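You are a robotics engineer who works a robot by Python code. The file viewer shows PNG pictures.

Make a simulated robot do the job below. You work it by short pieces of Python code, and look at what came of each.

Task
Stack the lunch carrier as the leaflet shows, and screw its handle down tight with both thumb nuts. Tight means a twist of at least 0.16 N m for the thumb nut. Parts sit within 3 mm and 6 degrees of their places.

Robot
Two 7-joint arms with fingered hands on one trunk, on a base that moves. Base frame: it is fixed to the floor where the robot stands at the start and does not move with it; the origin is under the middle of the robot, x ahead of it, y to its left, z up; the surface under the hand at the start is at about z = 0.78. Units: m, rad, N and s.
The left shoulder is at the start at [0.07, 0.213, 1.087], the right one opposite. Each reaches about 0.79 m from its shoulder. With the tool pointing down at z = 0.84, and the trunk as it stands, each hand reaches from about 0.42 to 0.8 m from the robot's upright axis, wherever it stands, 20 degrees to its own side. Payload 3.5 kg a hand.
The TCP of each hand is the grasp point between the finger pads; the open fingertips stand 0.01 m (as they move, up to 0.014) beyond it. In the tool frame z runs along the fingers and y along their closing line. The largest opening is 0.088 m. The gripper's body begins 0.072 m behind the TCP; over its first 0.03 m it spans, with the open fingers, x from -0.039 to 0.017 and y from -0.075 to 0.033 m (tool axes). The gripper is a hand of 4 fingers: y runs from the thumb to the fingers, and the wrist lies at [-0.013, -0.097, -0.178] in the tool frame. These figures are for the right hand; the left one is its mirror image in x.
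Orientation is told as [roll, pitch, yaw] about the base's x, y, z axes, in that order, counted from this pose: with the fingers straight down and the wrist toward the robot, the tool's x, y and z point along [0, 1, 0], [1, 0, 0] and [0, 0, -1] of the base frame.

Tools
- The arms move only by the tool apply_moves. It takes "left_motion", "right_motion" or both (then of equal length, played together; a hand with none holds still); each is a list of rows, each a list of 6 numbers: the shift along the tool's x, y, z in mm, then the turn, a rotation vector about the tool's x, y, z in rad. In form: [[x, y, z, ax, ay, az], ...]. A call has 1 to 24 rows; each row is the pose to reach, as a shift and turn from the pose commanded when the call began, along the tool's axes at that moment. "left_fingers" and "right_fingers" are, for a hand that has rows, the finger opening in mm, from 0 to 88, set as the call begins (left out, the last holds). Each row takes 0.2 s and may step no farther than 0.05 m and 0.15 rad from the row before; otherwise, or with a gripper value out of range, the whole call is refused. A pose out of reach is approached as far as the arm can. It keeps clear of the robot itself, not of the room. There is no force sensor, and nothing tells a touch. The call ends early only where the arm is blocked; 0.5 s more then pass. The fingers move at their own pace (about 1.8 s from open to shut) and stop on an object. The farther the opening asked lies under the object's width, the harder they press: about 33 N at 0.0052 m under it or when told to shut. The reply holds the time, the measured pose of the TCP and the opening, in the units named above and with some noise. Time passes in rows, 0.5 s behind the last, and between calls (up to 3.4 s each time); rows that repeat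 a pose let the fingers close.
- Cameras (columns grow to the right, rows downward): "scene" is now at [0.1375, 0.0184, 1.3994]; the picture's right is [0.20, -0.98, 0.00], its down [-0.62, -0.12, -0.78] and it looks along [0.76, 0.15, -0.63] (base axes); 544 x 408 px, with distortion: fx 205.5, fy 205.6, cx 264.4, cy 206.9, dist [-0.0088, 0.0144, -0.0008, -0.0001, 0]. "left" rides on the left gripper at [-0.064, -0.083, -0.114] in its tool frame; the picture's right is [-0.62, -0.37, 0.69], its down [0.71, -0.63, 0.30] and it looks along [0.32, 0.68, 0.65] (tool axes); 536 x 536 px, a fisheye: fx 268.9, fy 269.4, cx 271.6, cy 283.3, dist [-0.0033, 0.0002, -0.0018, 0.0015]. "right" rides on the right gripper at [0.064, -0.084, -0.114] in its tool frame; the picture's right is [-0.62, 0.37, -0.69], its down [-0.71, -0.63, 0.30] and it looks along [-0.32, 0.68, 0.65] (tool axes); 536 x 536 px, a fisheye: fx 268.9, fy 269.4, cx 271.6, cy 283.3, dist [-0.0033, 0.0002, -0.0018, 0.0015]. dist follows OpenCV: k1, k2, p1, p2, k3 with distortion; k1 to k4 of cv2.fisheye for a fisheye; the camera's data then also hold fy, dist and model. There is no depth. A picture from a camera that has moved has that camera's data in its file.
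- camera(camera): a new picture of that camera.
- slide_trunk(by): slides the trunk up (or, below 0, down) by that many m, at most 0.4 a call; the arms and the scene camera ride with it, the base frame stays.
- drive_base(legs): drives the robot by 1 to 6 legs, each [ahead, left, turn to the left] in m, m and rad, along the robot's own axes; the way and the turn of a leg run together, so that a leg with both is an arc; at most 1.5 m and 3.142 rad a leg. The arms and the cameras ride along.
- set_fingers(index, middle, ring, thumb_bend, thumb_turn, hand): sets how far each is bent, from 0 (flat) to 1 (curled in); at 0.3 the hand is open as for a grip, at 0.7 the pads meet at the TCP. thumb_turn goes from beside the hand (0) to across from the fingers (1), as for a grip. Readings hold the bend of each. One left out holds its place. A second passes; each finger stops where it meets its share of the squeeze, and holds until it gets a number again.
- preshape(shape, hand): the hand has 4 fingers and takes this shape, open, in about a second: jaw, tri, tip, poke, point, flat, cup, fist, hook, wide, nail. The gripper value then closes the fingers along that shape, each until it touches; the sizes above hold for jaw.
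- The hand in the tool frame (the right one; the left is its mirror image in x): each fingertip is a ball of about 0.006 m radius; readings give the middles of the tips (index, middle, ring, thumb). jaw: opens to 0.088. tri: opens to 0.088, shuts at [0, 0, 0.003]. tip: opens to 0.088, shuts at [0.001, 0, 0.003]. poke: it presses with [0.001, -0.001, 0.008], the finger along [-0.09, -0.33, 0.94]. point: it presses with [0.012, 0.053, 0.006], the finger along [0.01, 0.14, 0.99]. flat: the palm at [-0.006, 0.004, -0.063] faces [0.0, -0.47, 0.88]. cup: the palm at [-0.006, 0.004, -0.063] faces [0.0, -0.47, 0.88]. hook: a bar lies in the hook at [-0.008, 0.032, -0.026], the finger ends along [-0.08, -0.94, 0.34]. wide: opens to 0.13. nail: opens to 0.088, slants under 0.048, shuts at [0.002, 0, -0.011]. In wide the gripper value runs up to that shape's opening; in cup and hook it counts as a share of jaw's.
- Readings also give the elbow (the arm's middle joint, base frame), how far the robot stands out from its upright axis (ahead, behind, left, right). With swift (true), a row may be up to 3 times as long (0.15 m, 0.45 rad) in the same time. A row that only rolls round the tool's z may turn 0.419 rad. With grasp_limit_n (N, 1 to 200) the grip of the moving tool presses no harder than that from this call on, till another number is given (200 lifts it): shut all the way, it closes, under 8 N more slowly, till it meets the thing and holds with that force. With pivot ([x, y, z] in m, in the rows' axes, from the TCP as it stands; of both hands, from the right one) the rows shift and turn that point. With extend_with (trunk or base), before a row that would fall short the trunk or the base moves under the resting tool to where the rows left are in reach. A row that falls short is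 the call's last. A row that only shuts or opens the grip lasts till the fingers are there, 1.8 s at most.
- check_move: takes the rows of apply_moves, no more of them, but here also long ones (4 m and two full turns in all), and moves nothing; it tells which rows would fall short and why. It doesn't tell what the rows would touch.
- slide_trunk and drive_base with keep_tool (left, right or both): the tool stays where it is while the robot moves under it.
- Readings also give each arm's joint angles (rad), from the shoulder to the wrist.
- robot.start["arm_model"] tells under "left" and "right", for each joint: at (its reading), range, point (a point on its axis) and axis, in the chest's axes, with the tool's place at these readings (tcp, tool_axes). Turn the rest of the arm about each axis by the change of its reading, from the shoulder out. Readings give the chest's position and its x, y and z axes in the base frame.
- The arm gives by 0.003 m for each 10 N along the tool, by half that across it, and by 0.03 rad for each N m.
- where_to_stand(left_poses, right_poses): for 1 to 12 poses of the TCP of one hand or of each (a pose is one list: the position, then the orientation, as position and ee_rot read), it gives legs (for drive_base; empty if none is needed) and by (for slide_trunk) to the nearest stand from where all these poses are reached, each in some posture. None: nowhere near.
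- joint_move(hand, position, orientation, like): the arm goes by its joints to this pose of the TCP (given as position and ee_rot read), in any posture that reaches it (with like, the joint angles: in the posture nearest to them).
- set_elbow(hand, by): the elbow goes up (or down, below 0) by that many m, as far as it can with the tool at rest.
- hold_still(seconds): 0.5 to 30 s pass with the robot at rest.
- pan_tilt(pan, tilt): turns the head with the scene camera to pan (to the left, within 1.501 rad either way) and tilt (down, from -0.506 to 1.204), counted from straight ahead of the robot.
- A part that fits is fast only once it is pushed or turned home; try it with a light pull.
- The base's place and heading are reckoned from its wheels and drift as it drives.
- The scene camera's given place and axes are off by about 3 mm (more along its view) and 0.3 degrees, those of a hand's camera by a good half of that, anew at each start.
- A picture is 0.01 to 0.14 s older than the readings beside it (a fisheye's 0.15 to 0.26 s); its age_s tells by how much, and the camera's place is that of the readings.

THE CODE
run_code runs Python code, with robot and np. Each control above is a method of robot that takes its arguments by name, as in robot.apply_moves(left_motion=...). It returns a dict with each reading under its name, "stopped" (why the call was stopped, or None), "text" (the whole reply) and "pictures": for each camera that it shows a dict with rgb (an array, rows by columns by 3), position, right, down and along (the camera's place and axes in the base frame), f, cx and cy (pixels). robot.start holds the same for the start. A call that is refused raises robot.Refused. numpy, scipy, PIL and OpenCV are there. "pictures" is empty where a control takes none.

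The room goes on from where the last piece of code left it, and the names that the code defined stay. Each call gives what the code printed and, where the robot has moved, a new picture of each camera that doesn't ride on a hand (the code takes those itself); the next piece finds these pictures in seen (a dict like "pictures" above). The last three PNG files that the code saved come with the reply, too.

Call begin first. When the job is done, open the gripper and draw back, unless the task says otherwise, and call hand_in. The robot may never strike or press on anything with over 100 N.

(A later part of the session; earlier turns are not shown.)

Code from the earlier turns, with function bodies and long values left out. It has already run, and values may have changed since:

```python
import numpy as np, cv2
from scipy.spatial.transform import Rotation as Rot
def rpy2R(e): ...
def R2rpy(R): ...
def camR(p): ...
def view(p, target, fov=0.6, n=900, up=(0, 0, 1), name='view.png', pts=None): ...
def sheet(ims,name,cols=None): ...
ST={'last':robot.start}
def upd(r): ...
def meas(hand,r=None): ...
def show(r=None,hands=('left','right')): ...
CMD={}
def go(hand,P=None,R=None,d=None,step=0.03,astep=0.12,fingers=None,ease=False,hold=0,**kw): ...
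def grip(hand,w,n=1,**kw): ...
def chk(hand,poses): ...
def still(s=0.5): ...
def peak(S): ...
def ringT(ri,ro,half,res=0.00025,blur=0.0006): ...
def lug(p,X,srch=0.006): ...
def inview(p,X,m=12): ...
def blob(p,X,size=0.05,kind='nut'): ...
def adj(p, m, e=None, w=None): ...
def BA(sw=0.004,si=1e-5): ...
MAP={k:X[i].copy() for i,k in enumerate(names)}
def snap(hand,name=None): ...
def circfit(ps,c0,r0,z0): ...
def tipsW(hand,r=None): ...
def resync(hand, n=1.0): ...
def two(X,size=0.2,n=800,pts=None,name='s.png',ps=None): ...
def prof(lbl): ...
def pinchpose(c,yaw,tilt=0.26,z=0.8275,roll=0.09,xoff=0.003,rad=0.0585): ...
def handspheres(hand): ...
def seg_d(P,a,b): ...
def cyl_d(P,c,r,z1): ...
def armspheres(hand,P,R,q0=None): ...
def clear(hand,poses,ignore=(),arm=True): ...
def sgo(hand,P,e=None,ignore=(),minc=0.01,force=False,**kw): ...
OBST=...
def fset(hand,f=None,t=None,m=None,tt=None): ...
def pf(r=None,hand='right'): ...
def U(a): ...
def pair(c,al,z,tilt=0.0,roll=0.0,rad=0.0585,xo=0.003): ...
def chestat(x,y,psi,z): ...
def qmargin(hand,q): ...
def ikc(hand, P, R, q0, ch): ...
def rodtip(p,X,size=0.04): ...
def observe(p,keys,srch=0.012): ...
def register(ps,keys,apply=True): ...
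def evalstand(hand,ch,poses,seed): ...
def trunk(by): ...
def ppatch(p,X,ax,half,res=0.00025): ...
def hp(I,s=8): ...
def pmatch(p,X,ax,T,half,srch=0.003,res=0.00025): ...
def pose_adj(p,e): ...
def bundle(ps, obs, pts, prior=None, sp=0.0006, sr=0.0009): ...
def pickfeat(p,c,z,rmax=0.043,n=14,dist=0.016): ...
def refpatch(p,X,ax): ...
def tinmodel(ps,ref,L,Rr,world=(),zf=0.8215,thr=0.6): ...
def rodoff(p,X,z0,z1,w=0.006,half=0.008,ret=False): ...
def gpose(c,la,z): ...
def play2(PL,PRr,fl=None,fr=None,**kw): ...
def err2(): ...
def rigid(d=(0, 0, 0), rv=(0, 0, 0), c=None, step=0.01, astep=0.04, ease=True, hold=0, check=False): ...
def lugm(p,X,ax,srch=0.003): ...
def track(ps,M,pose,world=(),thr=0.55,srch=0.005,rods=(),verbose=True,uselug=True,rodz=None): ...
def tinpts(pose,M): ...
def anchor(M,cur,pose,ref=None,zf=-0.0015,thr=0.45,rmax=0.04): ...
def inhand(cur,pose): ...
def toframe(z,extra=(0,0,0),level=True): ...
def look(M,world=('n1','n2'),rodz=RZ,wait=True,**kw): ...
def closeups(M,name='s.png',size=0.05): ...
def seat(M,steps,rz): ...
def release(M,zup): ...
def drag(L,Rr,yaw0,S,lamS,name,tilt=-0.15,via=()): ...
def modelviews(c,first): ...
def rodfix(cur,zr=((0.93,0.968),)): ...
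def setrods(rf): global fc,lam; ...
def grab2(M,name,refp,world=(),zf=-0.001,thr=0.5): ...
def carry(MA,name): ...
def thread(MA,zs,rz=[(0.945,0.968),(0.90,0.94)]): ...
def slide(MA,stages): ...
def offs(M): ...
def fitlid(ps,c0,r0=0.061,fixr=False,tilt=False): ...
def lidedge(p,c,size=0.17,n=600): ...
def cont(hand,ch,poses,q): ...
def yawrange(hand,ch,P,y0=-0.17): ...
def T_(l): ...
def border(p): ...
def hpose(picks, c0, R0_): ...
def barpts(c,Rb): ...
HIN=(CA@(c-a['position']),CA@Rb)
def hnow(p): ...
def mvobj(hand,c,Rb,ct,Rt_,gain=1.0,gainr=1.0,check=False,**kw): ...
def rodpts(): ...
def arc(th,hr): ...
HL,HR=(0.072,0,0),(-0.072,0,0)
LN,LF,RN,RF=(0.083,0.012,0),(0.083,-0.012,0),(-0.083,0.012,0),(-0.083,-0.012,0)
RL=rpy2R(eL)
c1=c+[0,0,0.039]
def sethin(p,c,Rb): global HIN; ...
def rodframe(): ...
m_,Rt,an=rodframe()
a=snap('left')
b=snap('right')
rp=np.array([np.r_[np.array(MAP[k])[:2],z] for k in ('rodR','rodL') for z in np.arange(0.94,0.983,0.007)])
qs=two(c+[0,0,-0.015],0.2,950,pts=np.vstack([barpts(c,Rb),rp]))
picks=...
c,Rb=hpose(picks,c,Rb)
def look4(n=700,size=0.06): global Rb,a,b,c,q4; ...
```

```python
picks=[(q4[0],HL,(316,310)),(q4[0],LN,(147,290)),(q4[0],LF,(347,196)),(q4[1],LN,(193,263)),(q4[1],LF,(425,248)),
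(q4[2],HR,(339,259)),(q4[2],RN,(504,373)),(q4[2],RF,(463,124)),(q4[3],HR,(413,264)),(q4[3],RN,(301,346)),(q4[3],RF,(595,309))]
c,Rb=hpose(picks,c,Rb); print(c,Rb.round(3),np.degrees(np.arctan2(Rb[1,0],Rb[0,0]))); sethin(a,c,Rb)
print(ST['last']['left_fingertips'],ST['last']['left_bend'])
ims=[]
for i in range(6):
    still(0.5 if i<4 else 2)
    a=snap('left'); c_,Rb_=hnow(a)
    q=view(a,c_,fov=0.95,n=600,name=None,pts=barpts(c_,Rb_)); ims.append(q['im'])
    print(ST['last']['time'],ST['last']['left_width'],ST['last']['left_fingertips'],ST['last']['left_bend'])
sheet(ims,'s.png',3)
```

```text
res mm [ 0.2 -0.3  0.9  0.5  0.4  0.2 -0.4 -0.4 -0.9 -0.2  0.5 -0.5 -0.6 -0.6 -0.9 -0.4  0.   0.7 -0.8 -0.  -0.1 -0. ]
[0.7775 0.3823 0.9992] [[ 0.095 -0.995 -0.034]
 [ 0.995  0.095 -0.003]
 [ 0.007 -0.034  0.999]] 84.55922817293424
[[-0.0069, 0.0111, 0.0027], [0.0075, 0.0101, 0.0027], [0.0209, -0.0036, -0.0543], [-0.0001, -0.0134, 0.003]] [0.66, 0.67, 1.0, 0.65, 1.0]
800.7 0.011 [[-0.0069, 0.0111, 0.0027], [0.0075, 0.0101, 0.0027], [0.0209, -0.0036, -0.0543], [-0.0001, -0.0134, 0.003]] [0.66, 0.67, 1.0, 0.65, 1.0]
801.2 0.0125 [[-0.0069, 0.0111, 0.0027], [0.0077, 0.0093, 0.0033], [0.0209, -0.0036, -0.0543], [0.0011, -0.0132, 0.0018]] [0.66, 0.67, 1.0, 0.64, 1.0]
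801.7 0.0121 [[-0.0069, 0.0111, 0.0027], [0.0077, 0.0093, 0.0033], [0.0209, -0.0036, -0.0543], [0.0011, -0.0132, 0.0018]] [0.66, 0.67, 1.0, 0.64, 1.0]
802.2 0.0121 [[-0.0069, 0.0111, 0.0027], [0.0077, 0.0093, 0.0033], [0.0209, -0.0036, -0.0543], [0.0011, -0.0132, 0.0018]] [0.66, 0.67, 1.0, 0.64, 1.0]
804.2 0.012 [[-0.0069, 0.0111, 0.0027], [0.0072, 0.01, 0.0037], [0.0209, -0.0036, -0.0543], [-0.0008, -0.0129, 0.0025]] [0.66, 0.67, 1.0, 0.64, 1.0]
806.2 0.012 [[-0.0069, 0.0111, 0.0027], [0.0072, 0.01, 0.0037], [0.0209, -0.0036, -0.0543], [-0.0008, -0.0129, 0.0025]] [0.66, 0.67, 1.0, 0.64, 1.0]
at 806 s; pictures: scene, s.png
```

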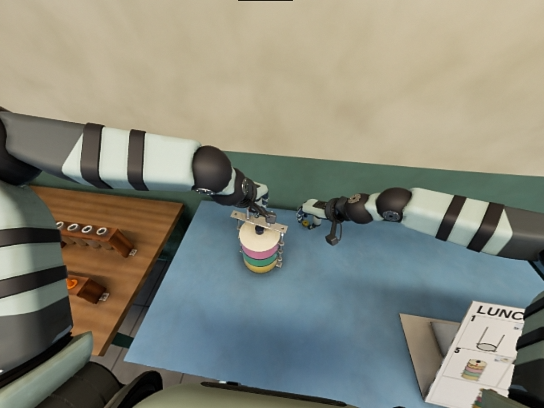

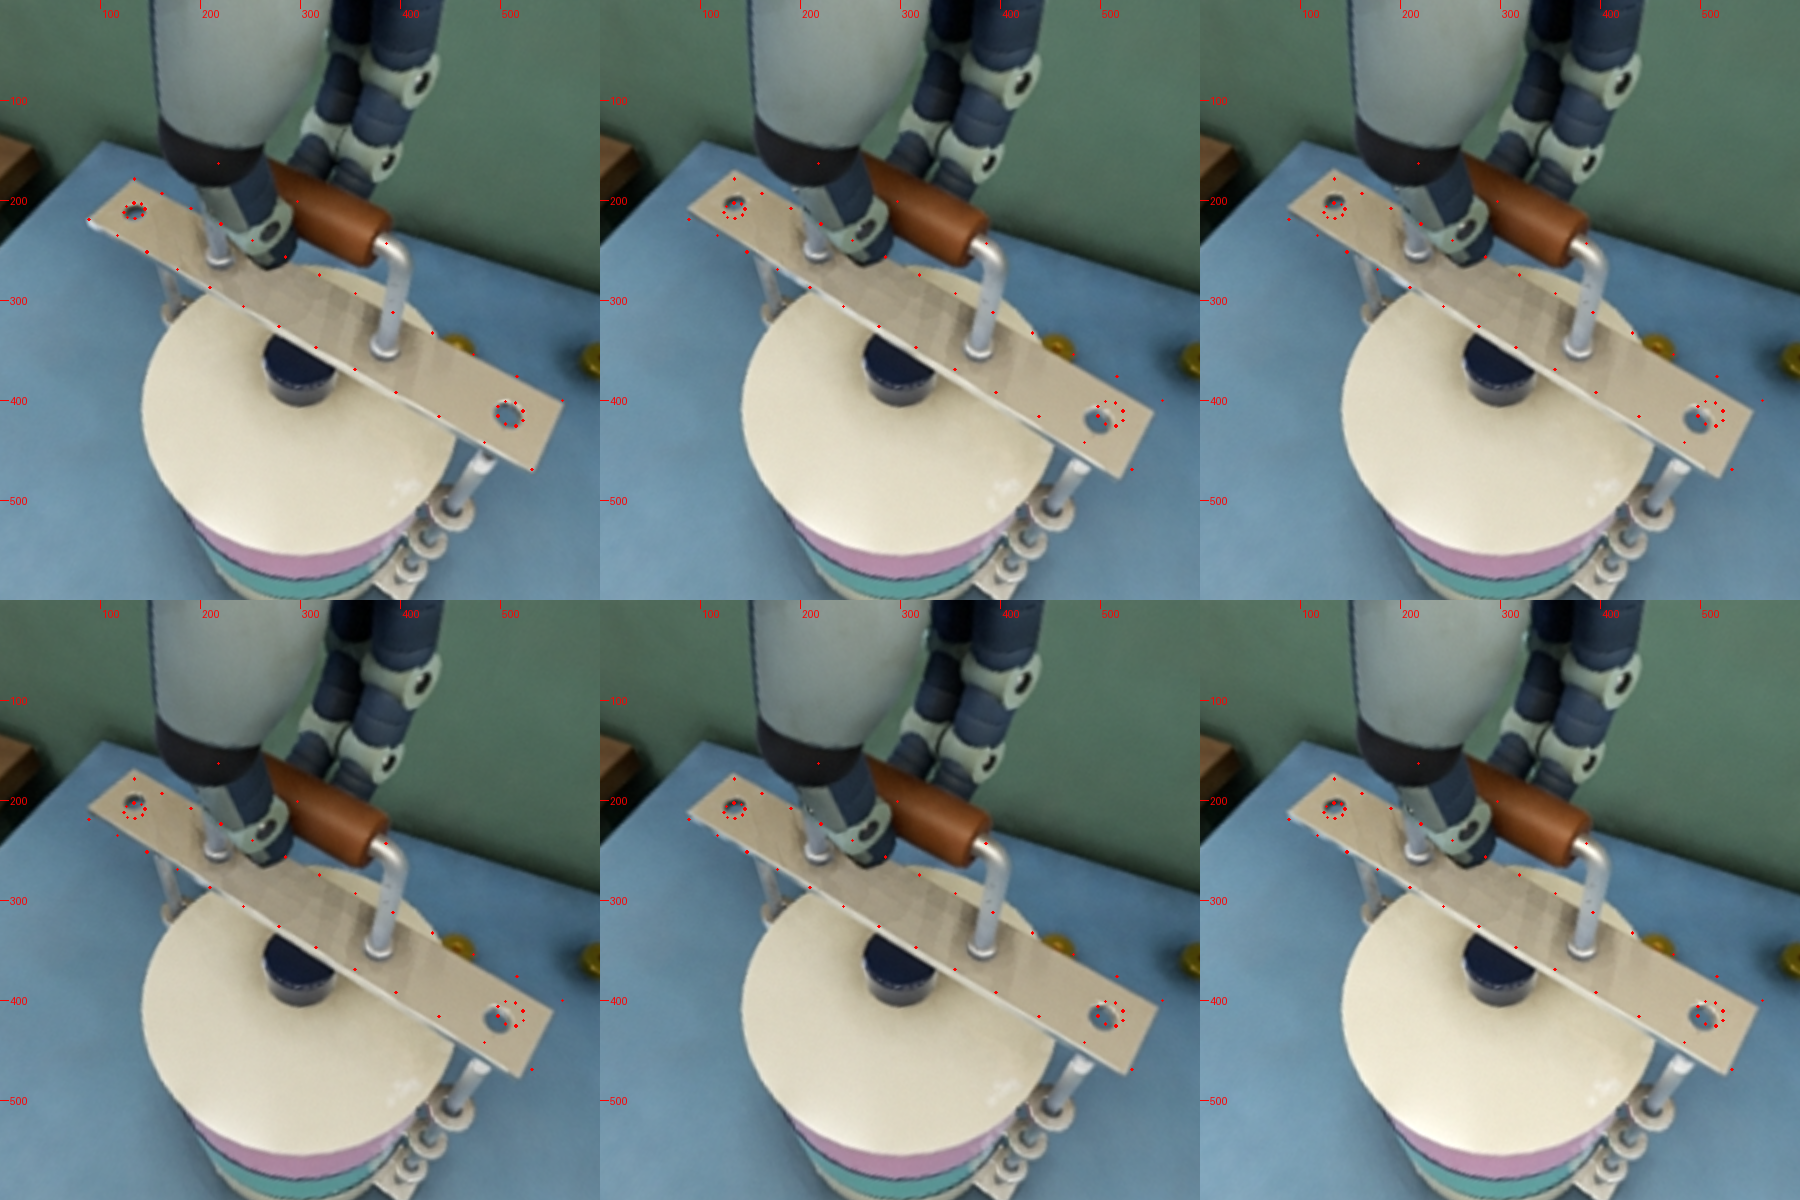

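```python
look4()
```

```text
w 0.012 err [ 0.0001  0.0028 -0.    ] c [0.7775 0.3823 0.9992]
at 806 s; pictures: s.png
```

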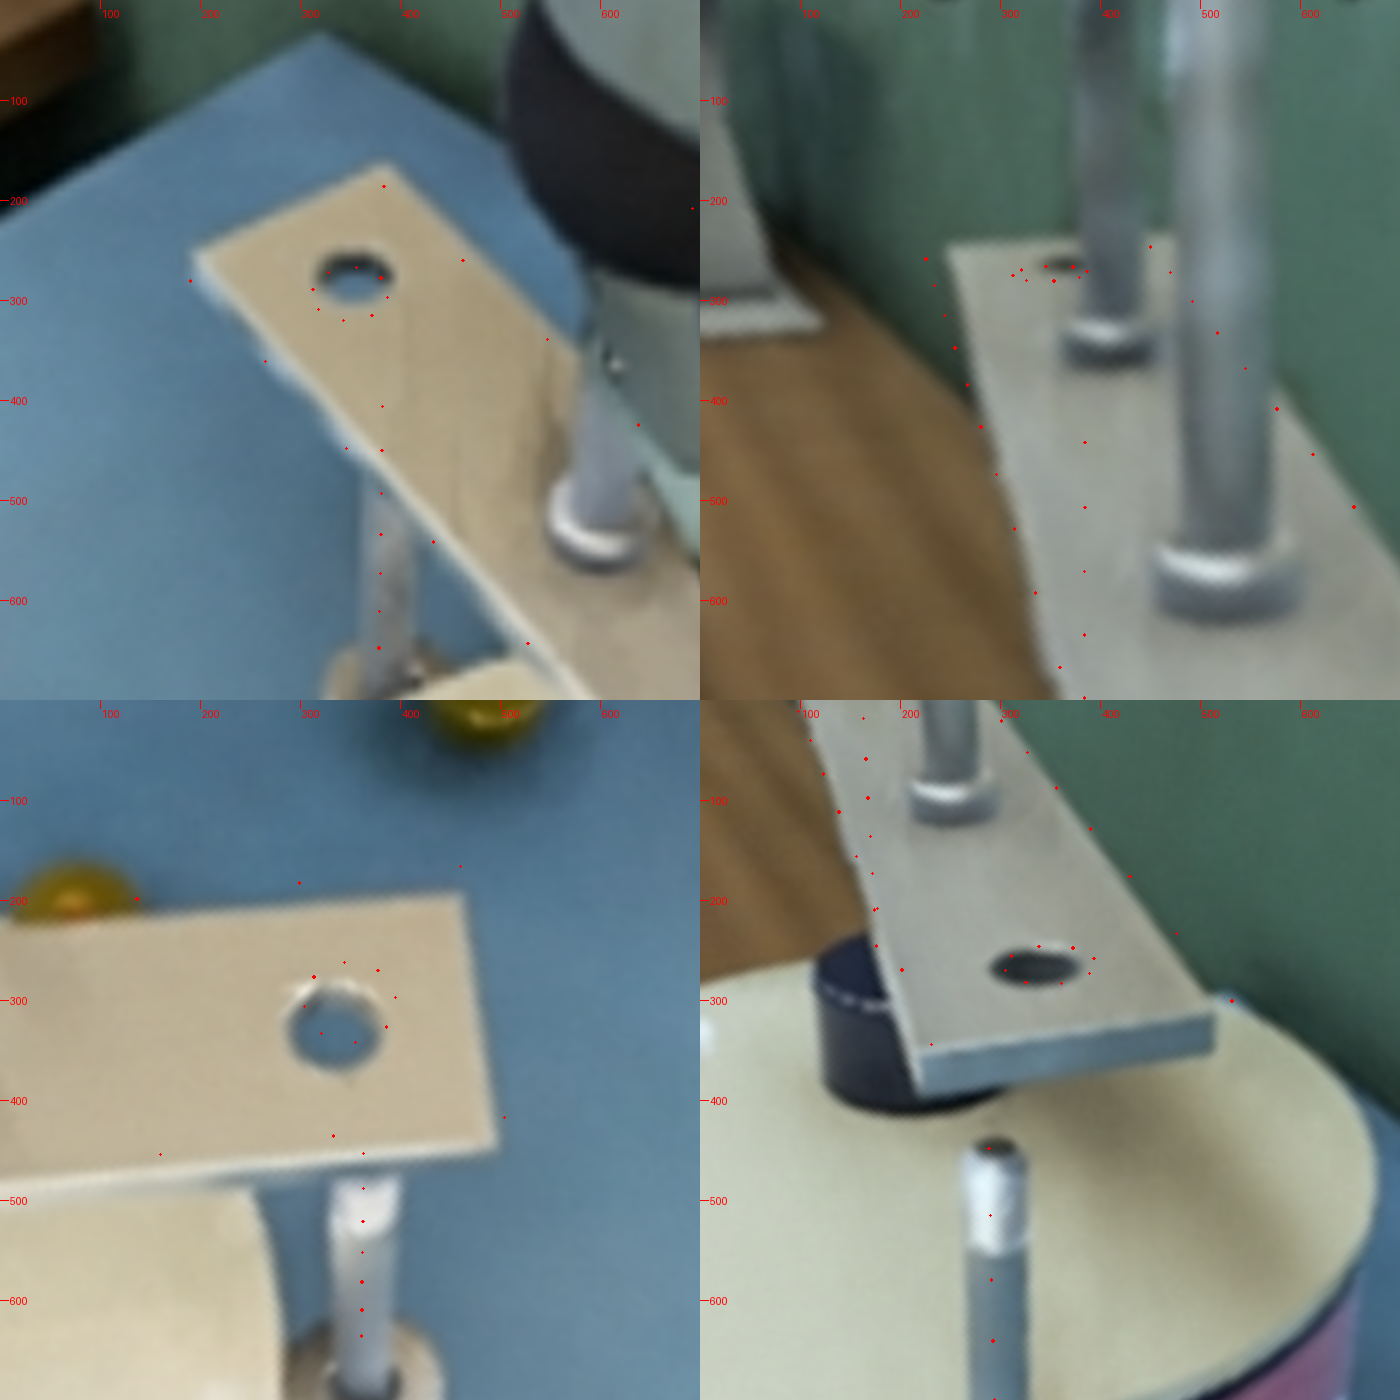

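```python
def fit4(pk):
    global c,Rb
    names=dict(HL=HL,HR=HR,LN=LN,LF=LF,RN=RN,RF=RF)
    picks=[(q4[i],names[k],uv) for i,d in enumerate(pk) for k,uv in d.items()]
    c,Rb=hpose(picks,c,Rb); sethin(a,c,Rb)
    for k,m,rk in (('L',HL,'rodL'),('R',HR,'rodR')):
        h=c+Rb@(np.array(m)+[0,0,-0.003]); print(k,'hole-tip mm',((h-np.r_[RT[rk],0.982])*1000).round(1))
    print('yaw',np.degrees(np.arctan2(Rb[1,0],Rb[0,0])),'z axis',Rb[:,2].round(3))
RT={'rodR':np.array(MAP['rodR'])[:2]+[0.0004,-0.0002],'rodL':np.array(MAP['rodL'])[:2]+[0.0006,-0.0002]}
rp=np.array([np.r_[RT[k],z] for k in ('rodR','rodL') for z in np.arange(0.94,0.983,0.007)])
m_=(RT['rodR']+RT['rodL'])/2
fit4([dict(HL=(354,276),LN=(193,253),LF=(384,162)),dict(LN=(246,245)),dict(HR=(333,324),RN=(499,443),RF=(462,190)),dict(HR=(336,267),RN=(222,353),RF=(516,311))])
def aim(z,gain=1.0,level=0.0,**kw):
    # yaw to the rods, optionally level; put bar centre at z
    an_=np.arctan2(Rb[1,0],Rb[0,0]); Q=Rot.from_euler('z',an-an_).as_matrix(); R1=Q@Rb
    R2=Rot.from_rotvec(level*Rot.from_matrix(Rt@R1.T).as_rotvec()).as_matrix()@R1
    mvobj('left',c,Rb,np.r_[c[:2]+gain*(m_-c[:2]),z],R2,step=0.003,astep=0.008,**kw)
aim(0.991,level=0.5)
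still(0.5)
look4()
```

```text
res mm [ 0.  -0.3  0.2  0.4  0.6  0.2 -0.7 -0.3  0.7 -0.5 -0.6 -0.5 -0.7 -0.4  0.1  0.6 -0.8  0.1 -0.1 -0.1]
L hole-tip mm [-2.7  2.3 16.3]
R hole-tip mm [ 4.6  1.2 12.8]
yaw 83.7402805008111 z axis [-0.043 -0.02   0.999]
w 0.012 err [ 0.0014 -0.001  -0.0007] c [0.7766 0.3795 0.9916]
at 809 s; pictures: scene, s.png
```

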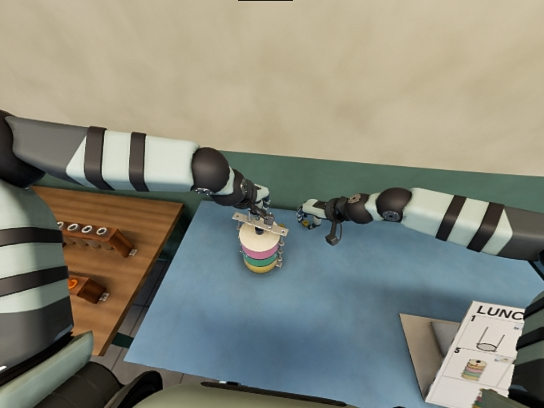

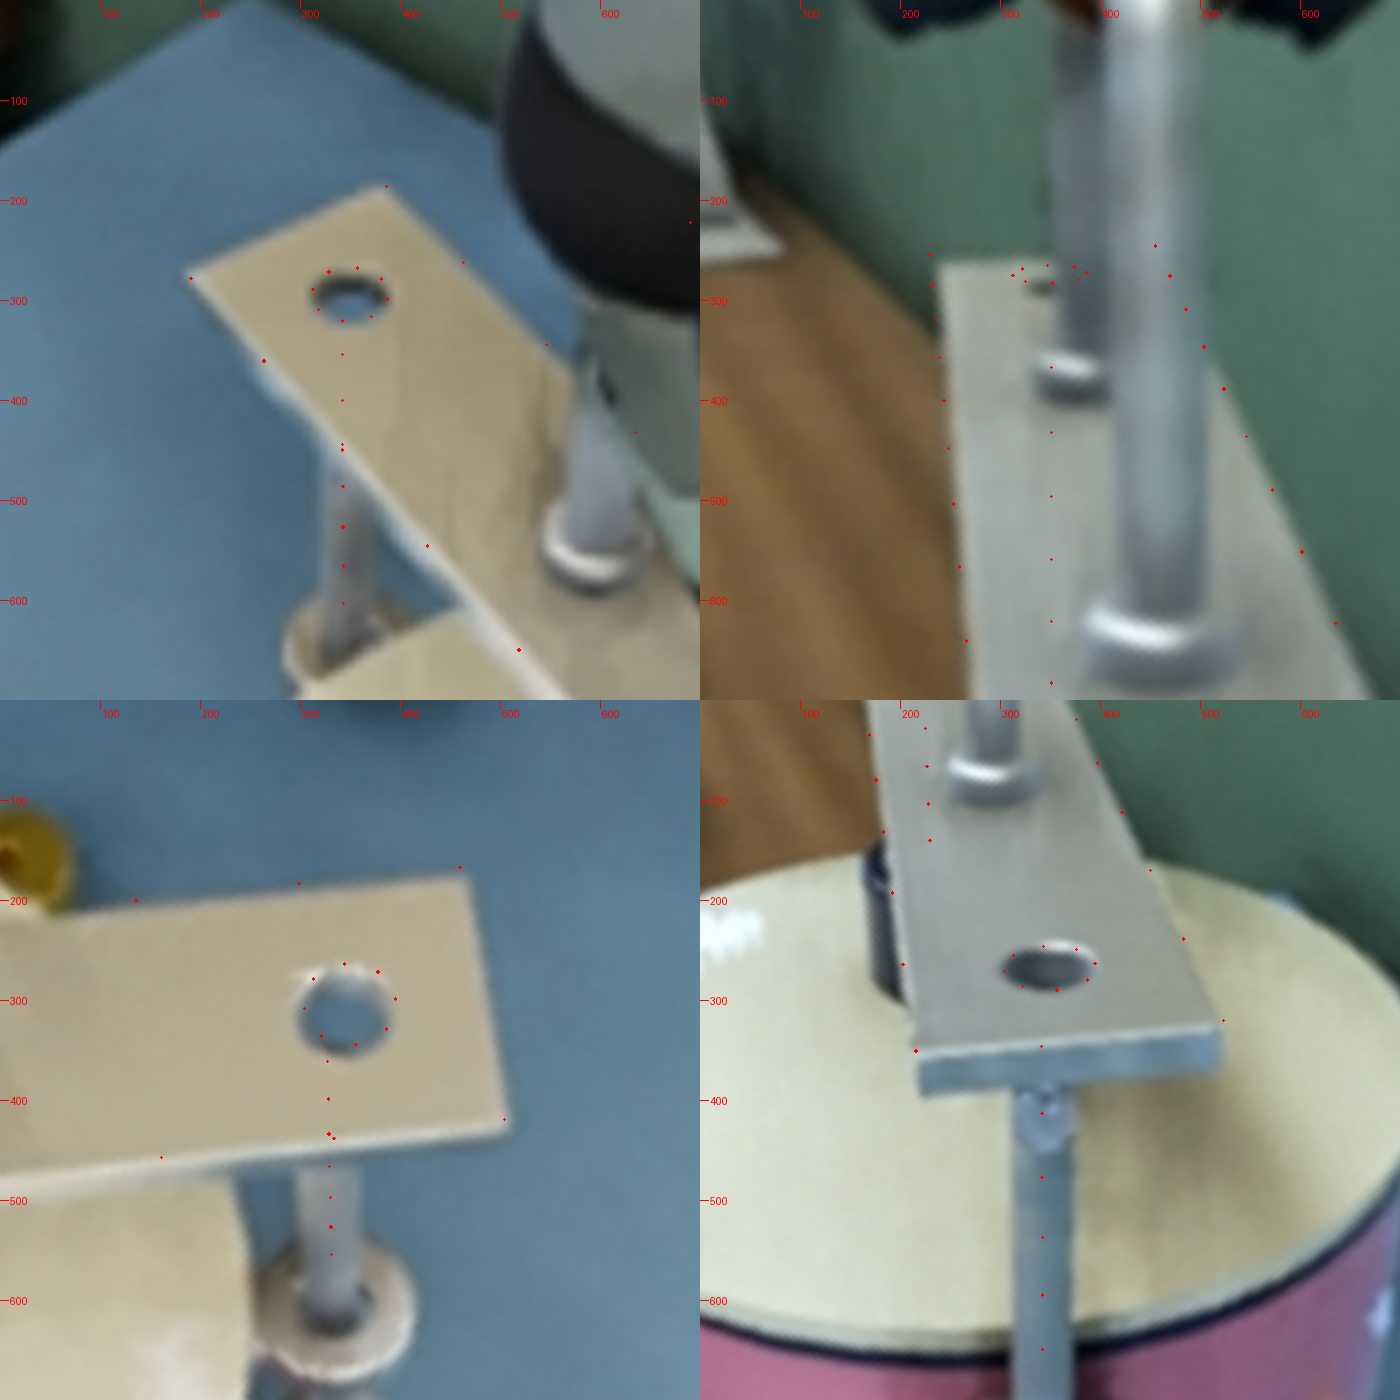

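```python
fit4([dict(HL=(350,299),LN=(184,271),LF=(380,185)),dict(LN=(236,262)),dict(HR=(345,310),RN=(511,429),RF=(468,175)),dict(HR=(347,266),RN=(218,354),RF=(521,328))])
aim(0.9845,gain=0.7,level=0.0)
still(0.5)
look4()
```

```text
res mm [-0.1 -0.3  0.5  0.6  0.5  0.3 -0.5 -0.6  0.4 -0.2 -0.5 -0.5 -0.7 -0.2  0.1  0.7 -0.6 -0.  -0.  -0.3]
L hole-tip mm [-0.6 -1.7  7.3]
R hole-tip mm [-0.  -1.9  5.5]
yaw 81.08113674624185 z axis [-0.017 -0.01   1.   ]
w 0.012 err [ 0.0012  0.0001 -0.0003] c [0.7783 0.3823 0.9839]
at 810 s; pictures: scene, s.png
```

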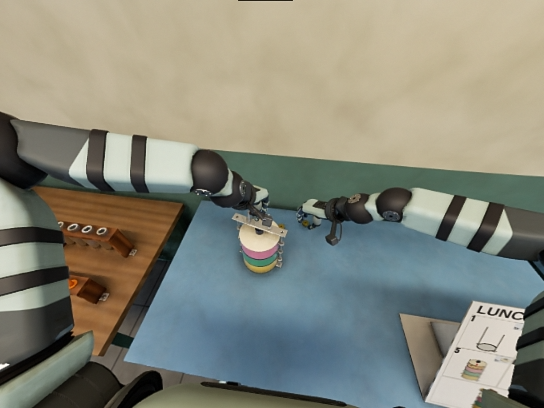

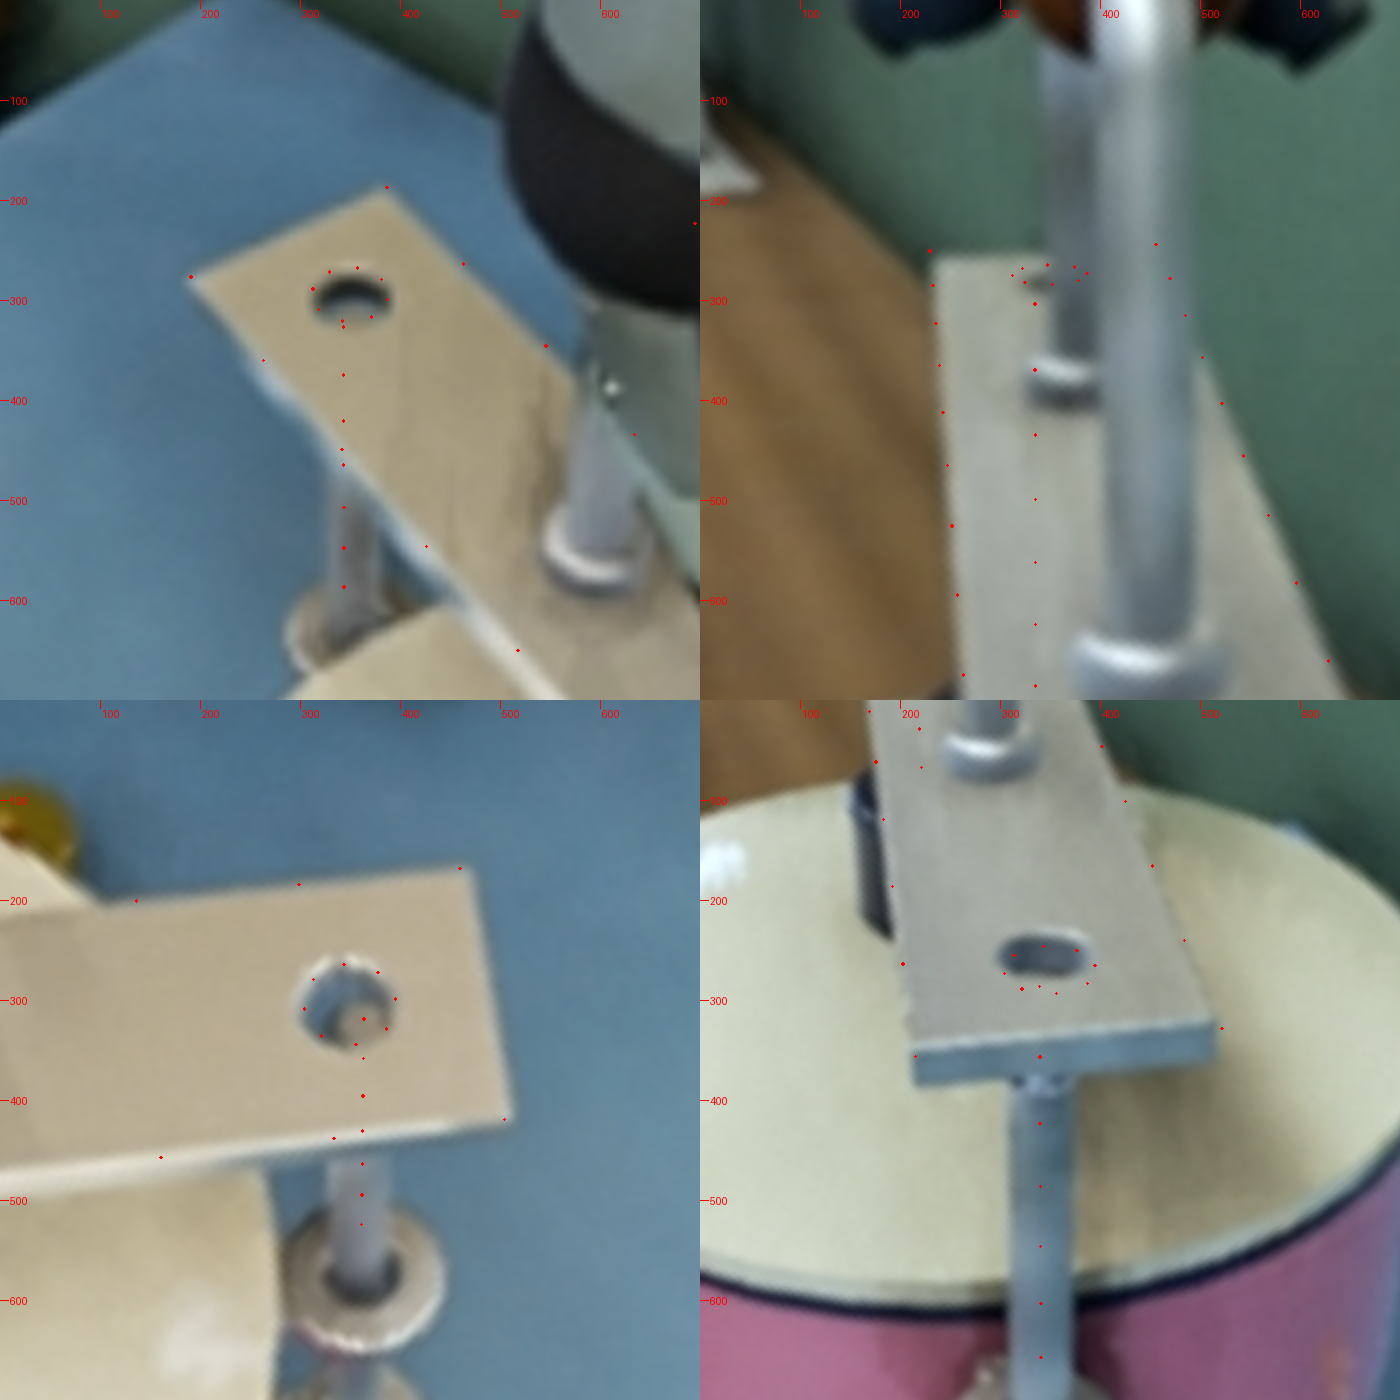

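```python
go('left',d=[-0.0004,-0.0004,-0.006],step=0.002)
still(0.5)
look4()
```

```text
w 0.012 err [ 0.0016  0.0011 -0.    ] c [0.7777 0.3828 0.9781]
at 812 s; pictures: scene, s.png
```

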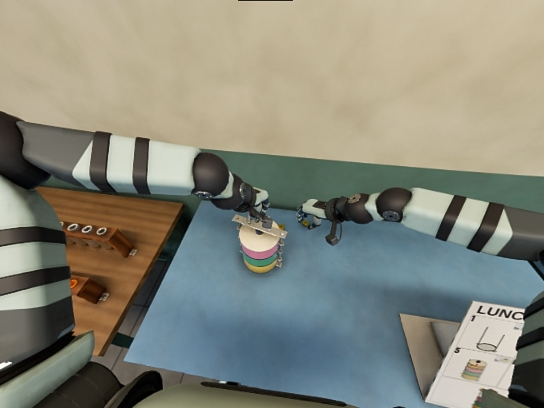

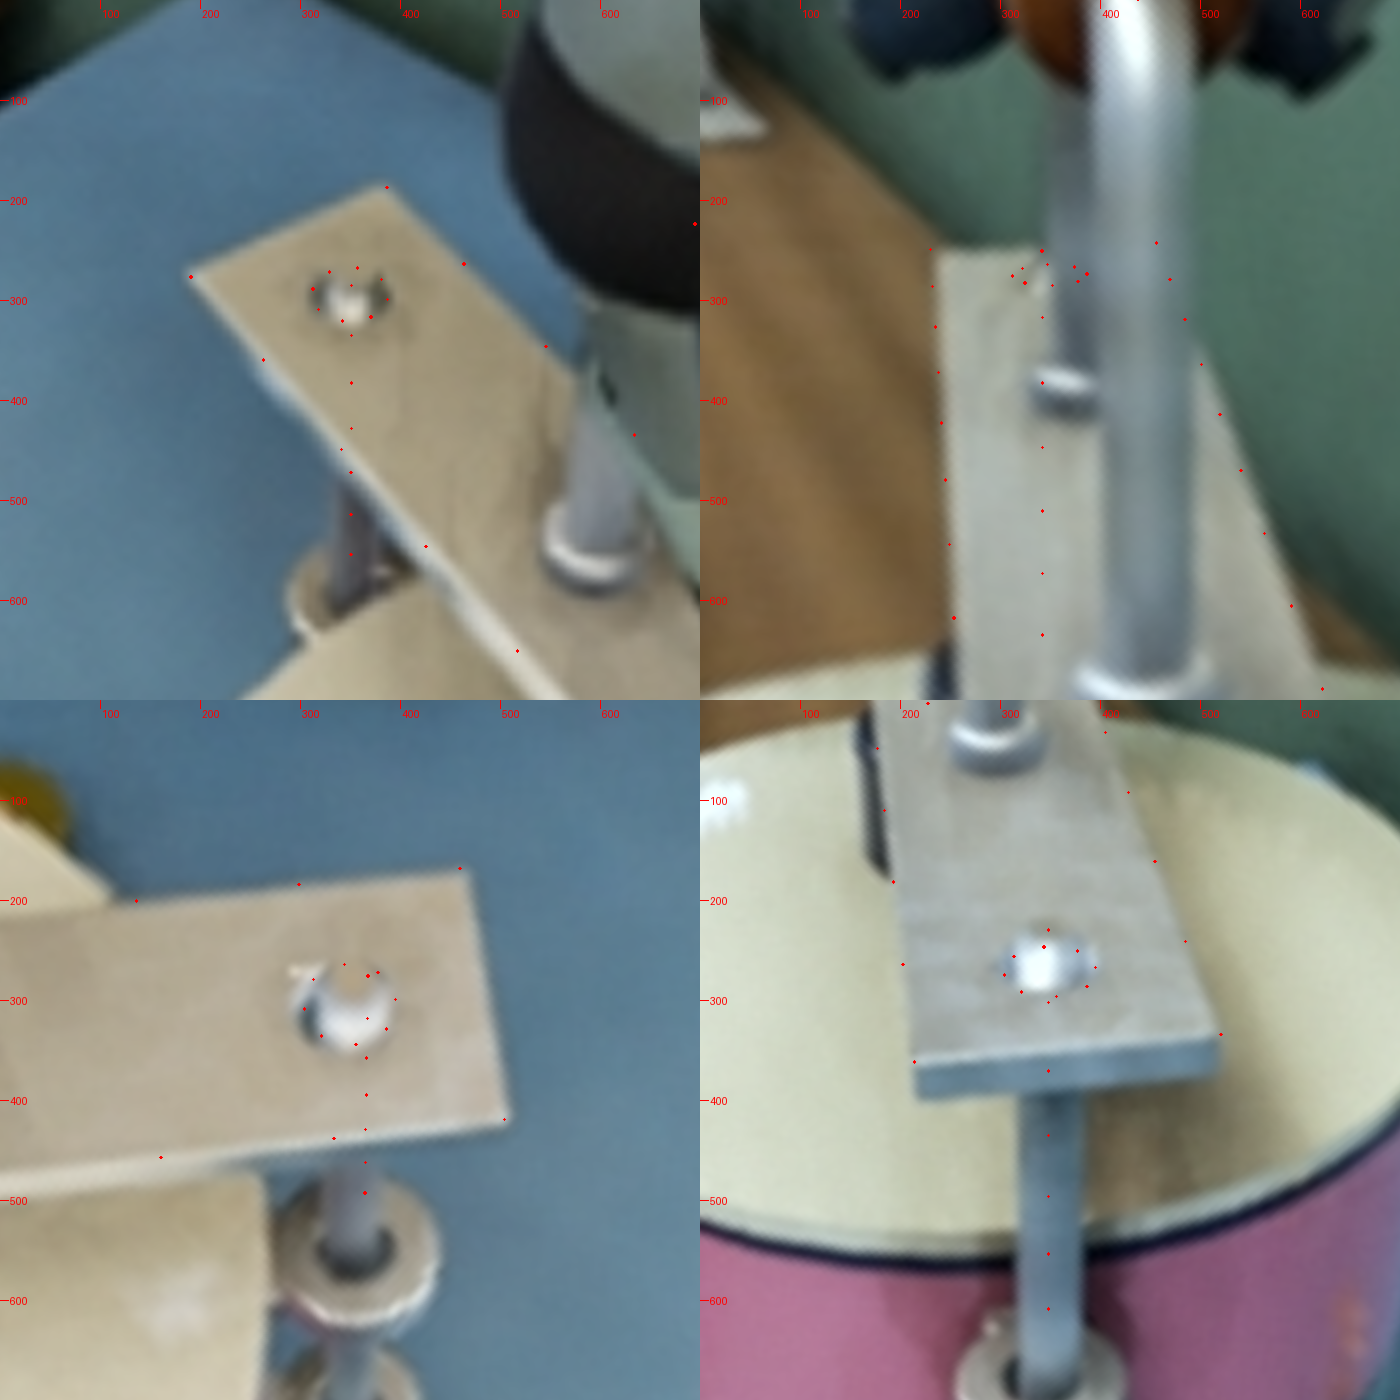

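```python
go('left',d=[-0.0003,-0.0008,-0.008],step=0.002)
still(0.5)
look4()
```

```text
w 0.012 err [ 0.0008 -0.      0.0022] c [0.7762 0.38   0.9718]
at 813 s; pictures: scene, s.png
```

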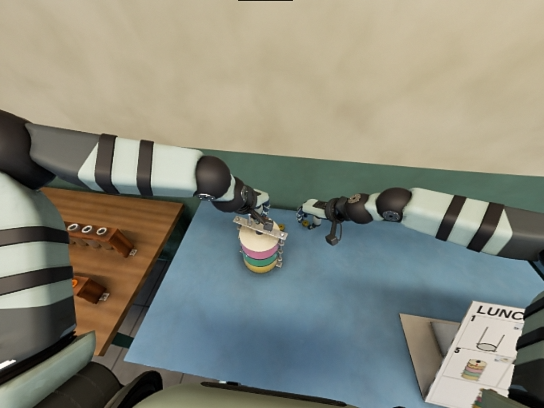

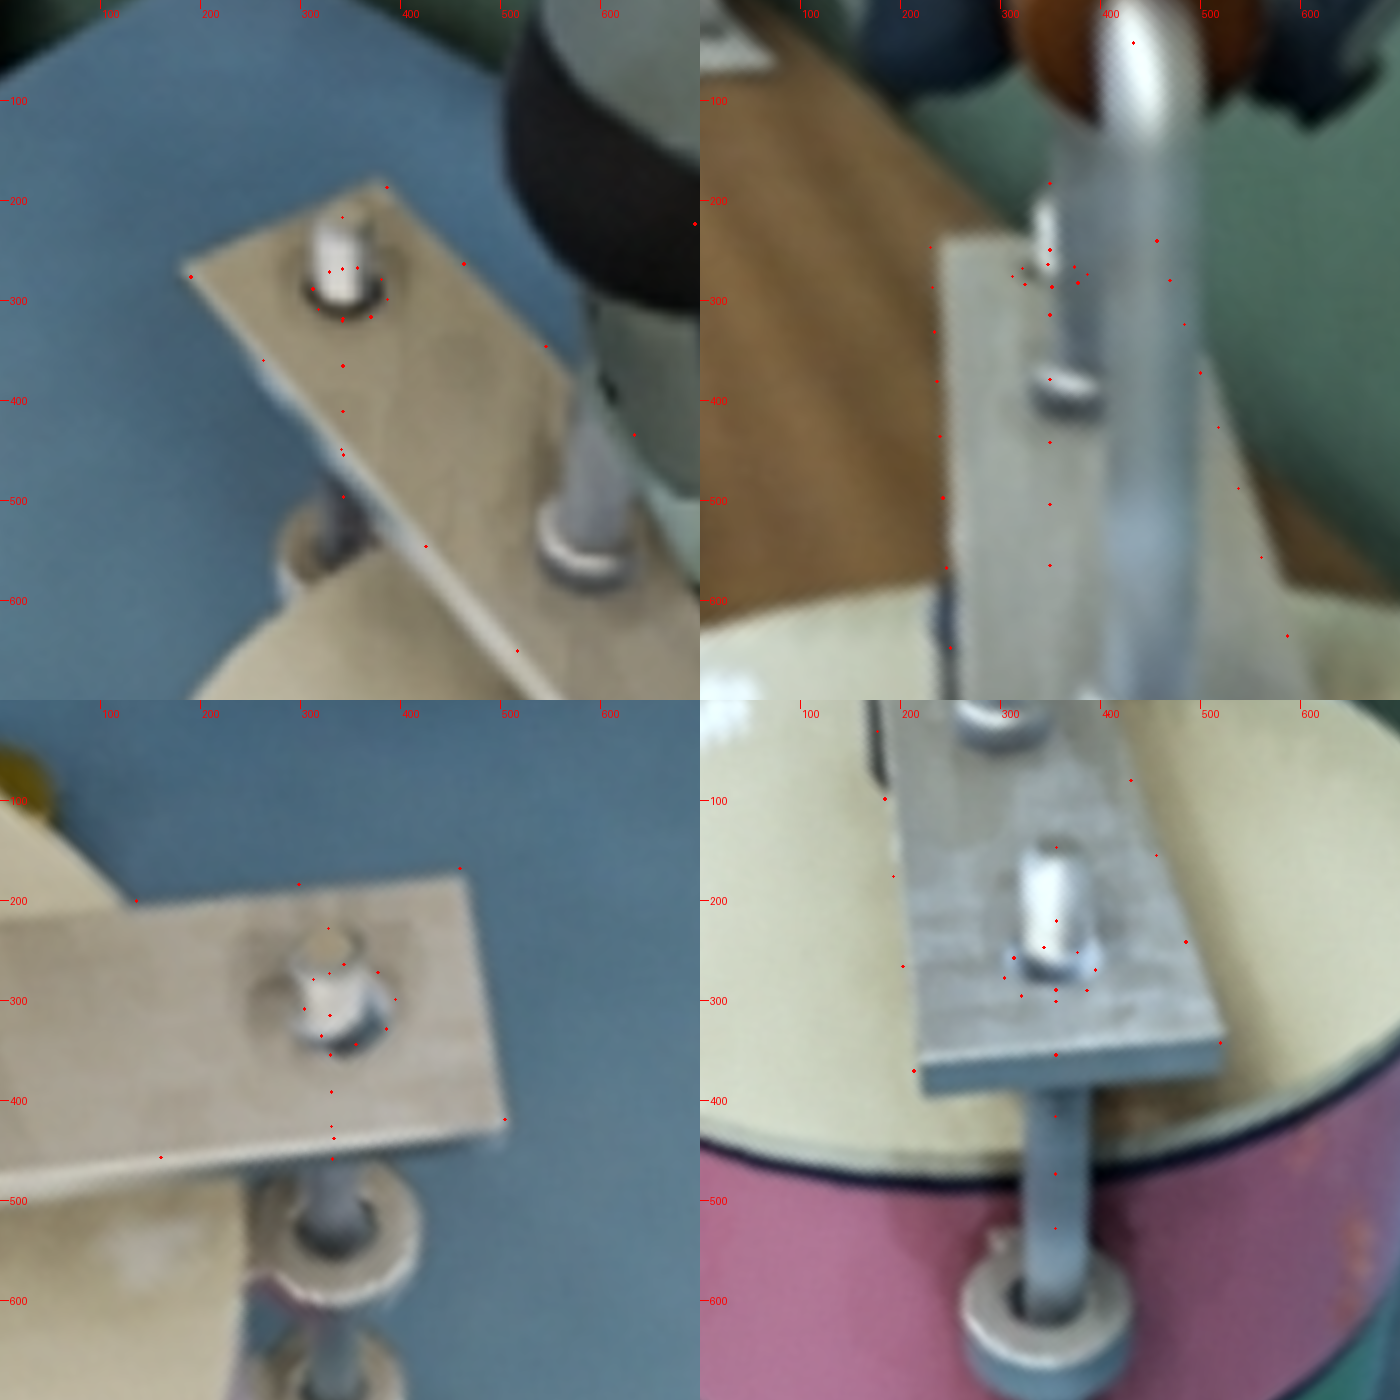

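```python
go('left',d=[0,0,0.001])
grip('left',32,4,grasp_limit_n=8)
still(0.5)
go('left',d=[0,0,0.05],step=0.012)
still(0.3)
a=snap('left'); b=snap('right')
c=np.r_[m_,0.9725]; Rb=Rt.copy()
qs=two(c+[0,0,-0.01],0.2,950,pts=np.vstack([barpts(c,Rb),rp]))
OBST['handle']=('seg',c+Rb@np.array([-0.032,0,0.046]),c+Rb@np.array([0.032,0,0.046]),0.0075)
OBST['postR']=('seg',c+Rb@np.array([-0.032,0,0.0]),c+Rb@np.array([-0.032,0,0.046]),0.003)
OBST['postL']=('seg',c+Rb@np.array([0.032,0,0.0]),c+Rb@np.array([0.032,0,0.046]),0.003)
OBST['bar']=('seg',c+Rb@np.array([-0.072,0,-0.008]),c+Rb@np.array([0.072,0,-0.008]),0.012)
```

```text
Traceback (most recent call last):
  File "code131", line 5, in <module>
    still(0.3)
    ~~~~~^^^^^
Refused: 0.3 is not a number from 0.5 to 30
at 818 s; pictures: scene
```

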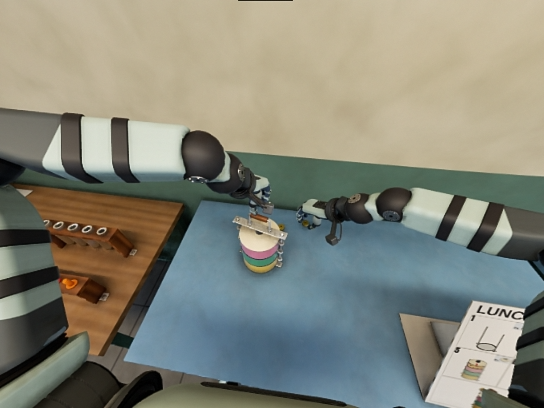

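```python
a=snap('left'); b=snap('right')
c=np.r_[m_,0.9725]; Rb=Rt.copy()
qs=two(c+[0,0,-0.01],0.2,950,pts=np.vstack([barpts(c,Rb),rp]))
OBST['handle']=('seg',c+Rb@np.array([-0.032,0,0.046]),c+Rb@np.array([0.032,0,0.046]),0.0075)
OBST['postR']=('seg',c+Rb@np.array([-0.032,0,0.0]),c+Rb@np.array([-0.032,0,0.046]),0.003)
OBST['postL']=('seg',c+Rb@np.array([0.032,0,0.0]),c+Rb@np.array([0.032,0,0.046]),0.003)
OBST['bar']=('seg',c+Rb@np.array([-0.072,0,-0.008]),c+Rb@np.array([0.072,0,-0.008]),0.012)
# low side view candidates for the left camera
for P_,e_ in (((0.72,0.43,0.97),(0,-0.9,-0.3)),((0.70,0.47,0.96),(0,-0.85,-0.2)),((0.68,0.47,0.965),(0,-0.9,-0.1))):
    R_=rpy2R(e_); print(np.array(P_)+R_@np.array([-0.064,-0.083,-0.114]),clear('left',[(np.array(P_),R_)]),chk('left',[(np.array(P_),R_)]))
```

```text
every row is in reach
[0.5665 0.4105 0.9758] {'stack': 0.013, 'bar': 0.03, 'postL': 0.036, 'knob': 0.039} every row is in reach
left fingertips at the last pose, as now bent (base frame): [[0.734, 0.418, 0.985], [0.738, 0.432, 0.985], [0.688, 0.462, 0.994], [0.709, 0.433, 0.95]]
left hand would fall short: row 1 (row 1: joint 4 at its end (1 is at the shoulder); short by 0.075 m and 0.401 rad; another posture of the arm reaches the last pose; with extend_with the robot looks for a place from which the rows are in reach)
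[0.5497 0.4352 0.9729] {'stack': 0.035, 'bar': 0.053, 'rodL': 0.061, 'postL': 0.07} left hand would fall short: row 1 (row 1: joint 4 at its end (1 is at the shoulder); short by 0.075 m and 0.401 rad; another posture of the arm reaches the last pose; with extend_with the robot looks for a place from which the rows are in reach)
left fingertips at the last pose, as now bent (base frame): [[0.716, 0.459, 0.974], [0.718, 0.473, 0.974], [0.666, 0.498, 0.986], [0.688, 0.472, 0.94]]
left hand would fall short: row 1 (row 1: joint 4 at its end (1 is at the shoulder); short by 0.093 m and 0.506 rad; the last pose is in reach with the trunk moved by 0.05 m; with extend_with the robot looks for a place from which the rows are in reach)
[0.5334 0.4204 0.9708] {'stack': 0.051, 'bar': 0.074, 'rodL': 0.081, 'postL': 0.088} left hand would fall short: row 1 (row 1: joint 4 at its end (1 is at the shoulder); short by 0.093 m and 0.506 rad; the last pose is in reach with the trunk moved by 0.05 m; with extend_with the robot looks for a place from which the rows are in reach)
left fingertips at the last pose, as now bent (base frame): [[0.696, 0.461, 0.98], [0.697, 0.475, 0.98], [0.642, 0.494, 0.989], [0.669, 0.471, 0.945]]
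at 818 s; pictures: scene, s.png
```

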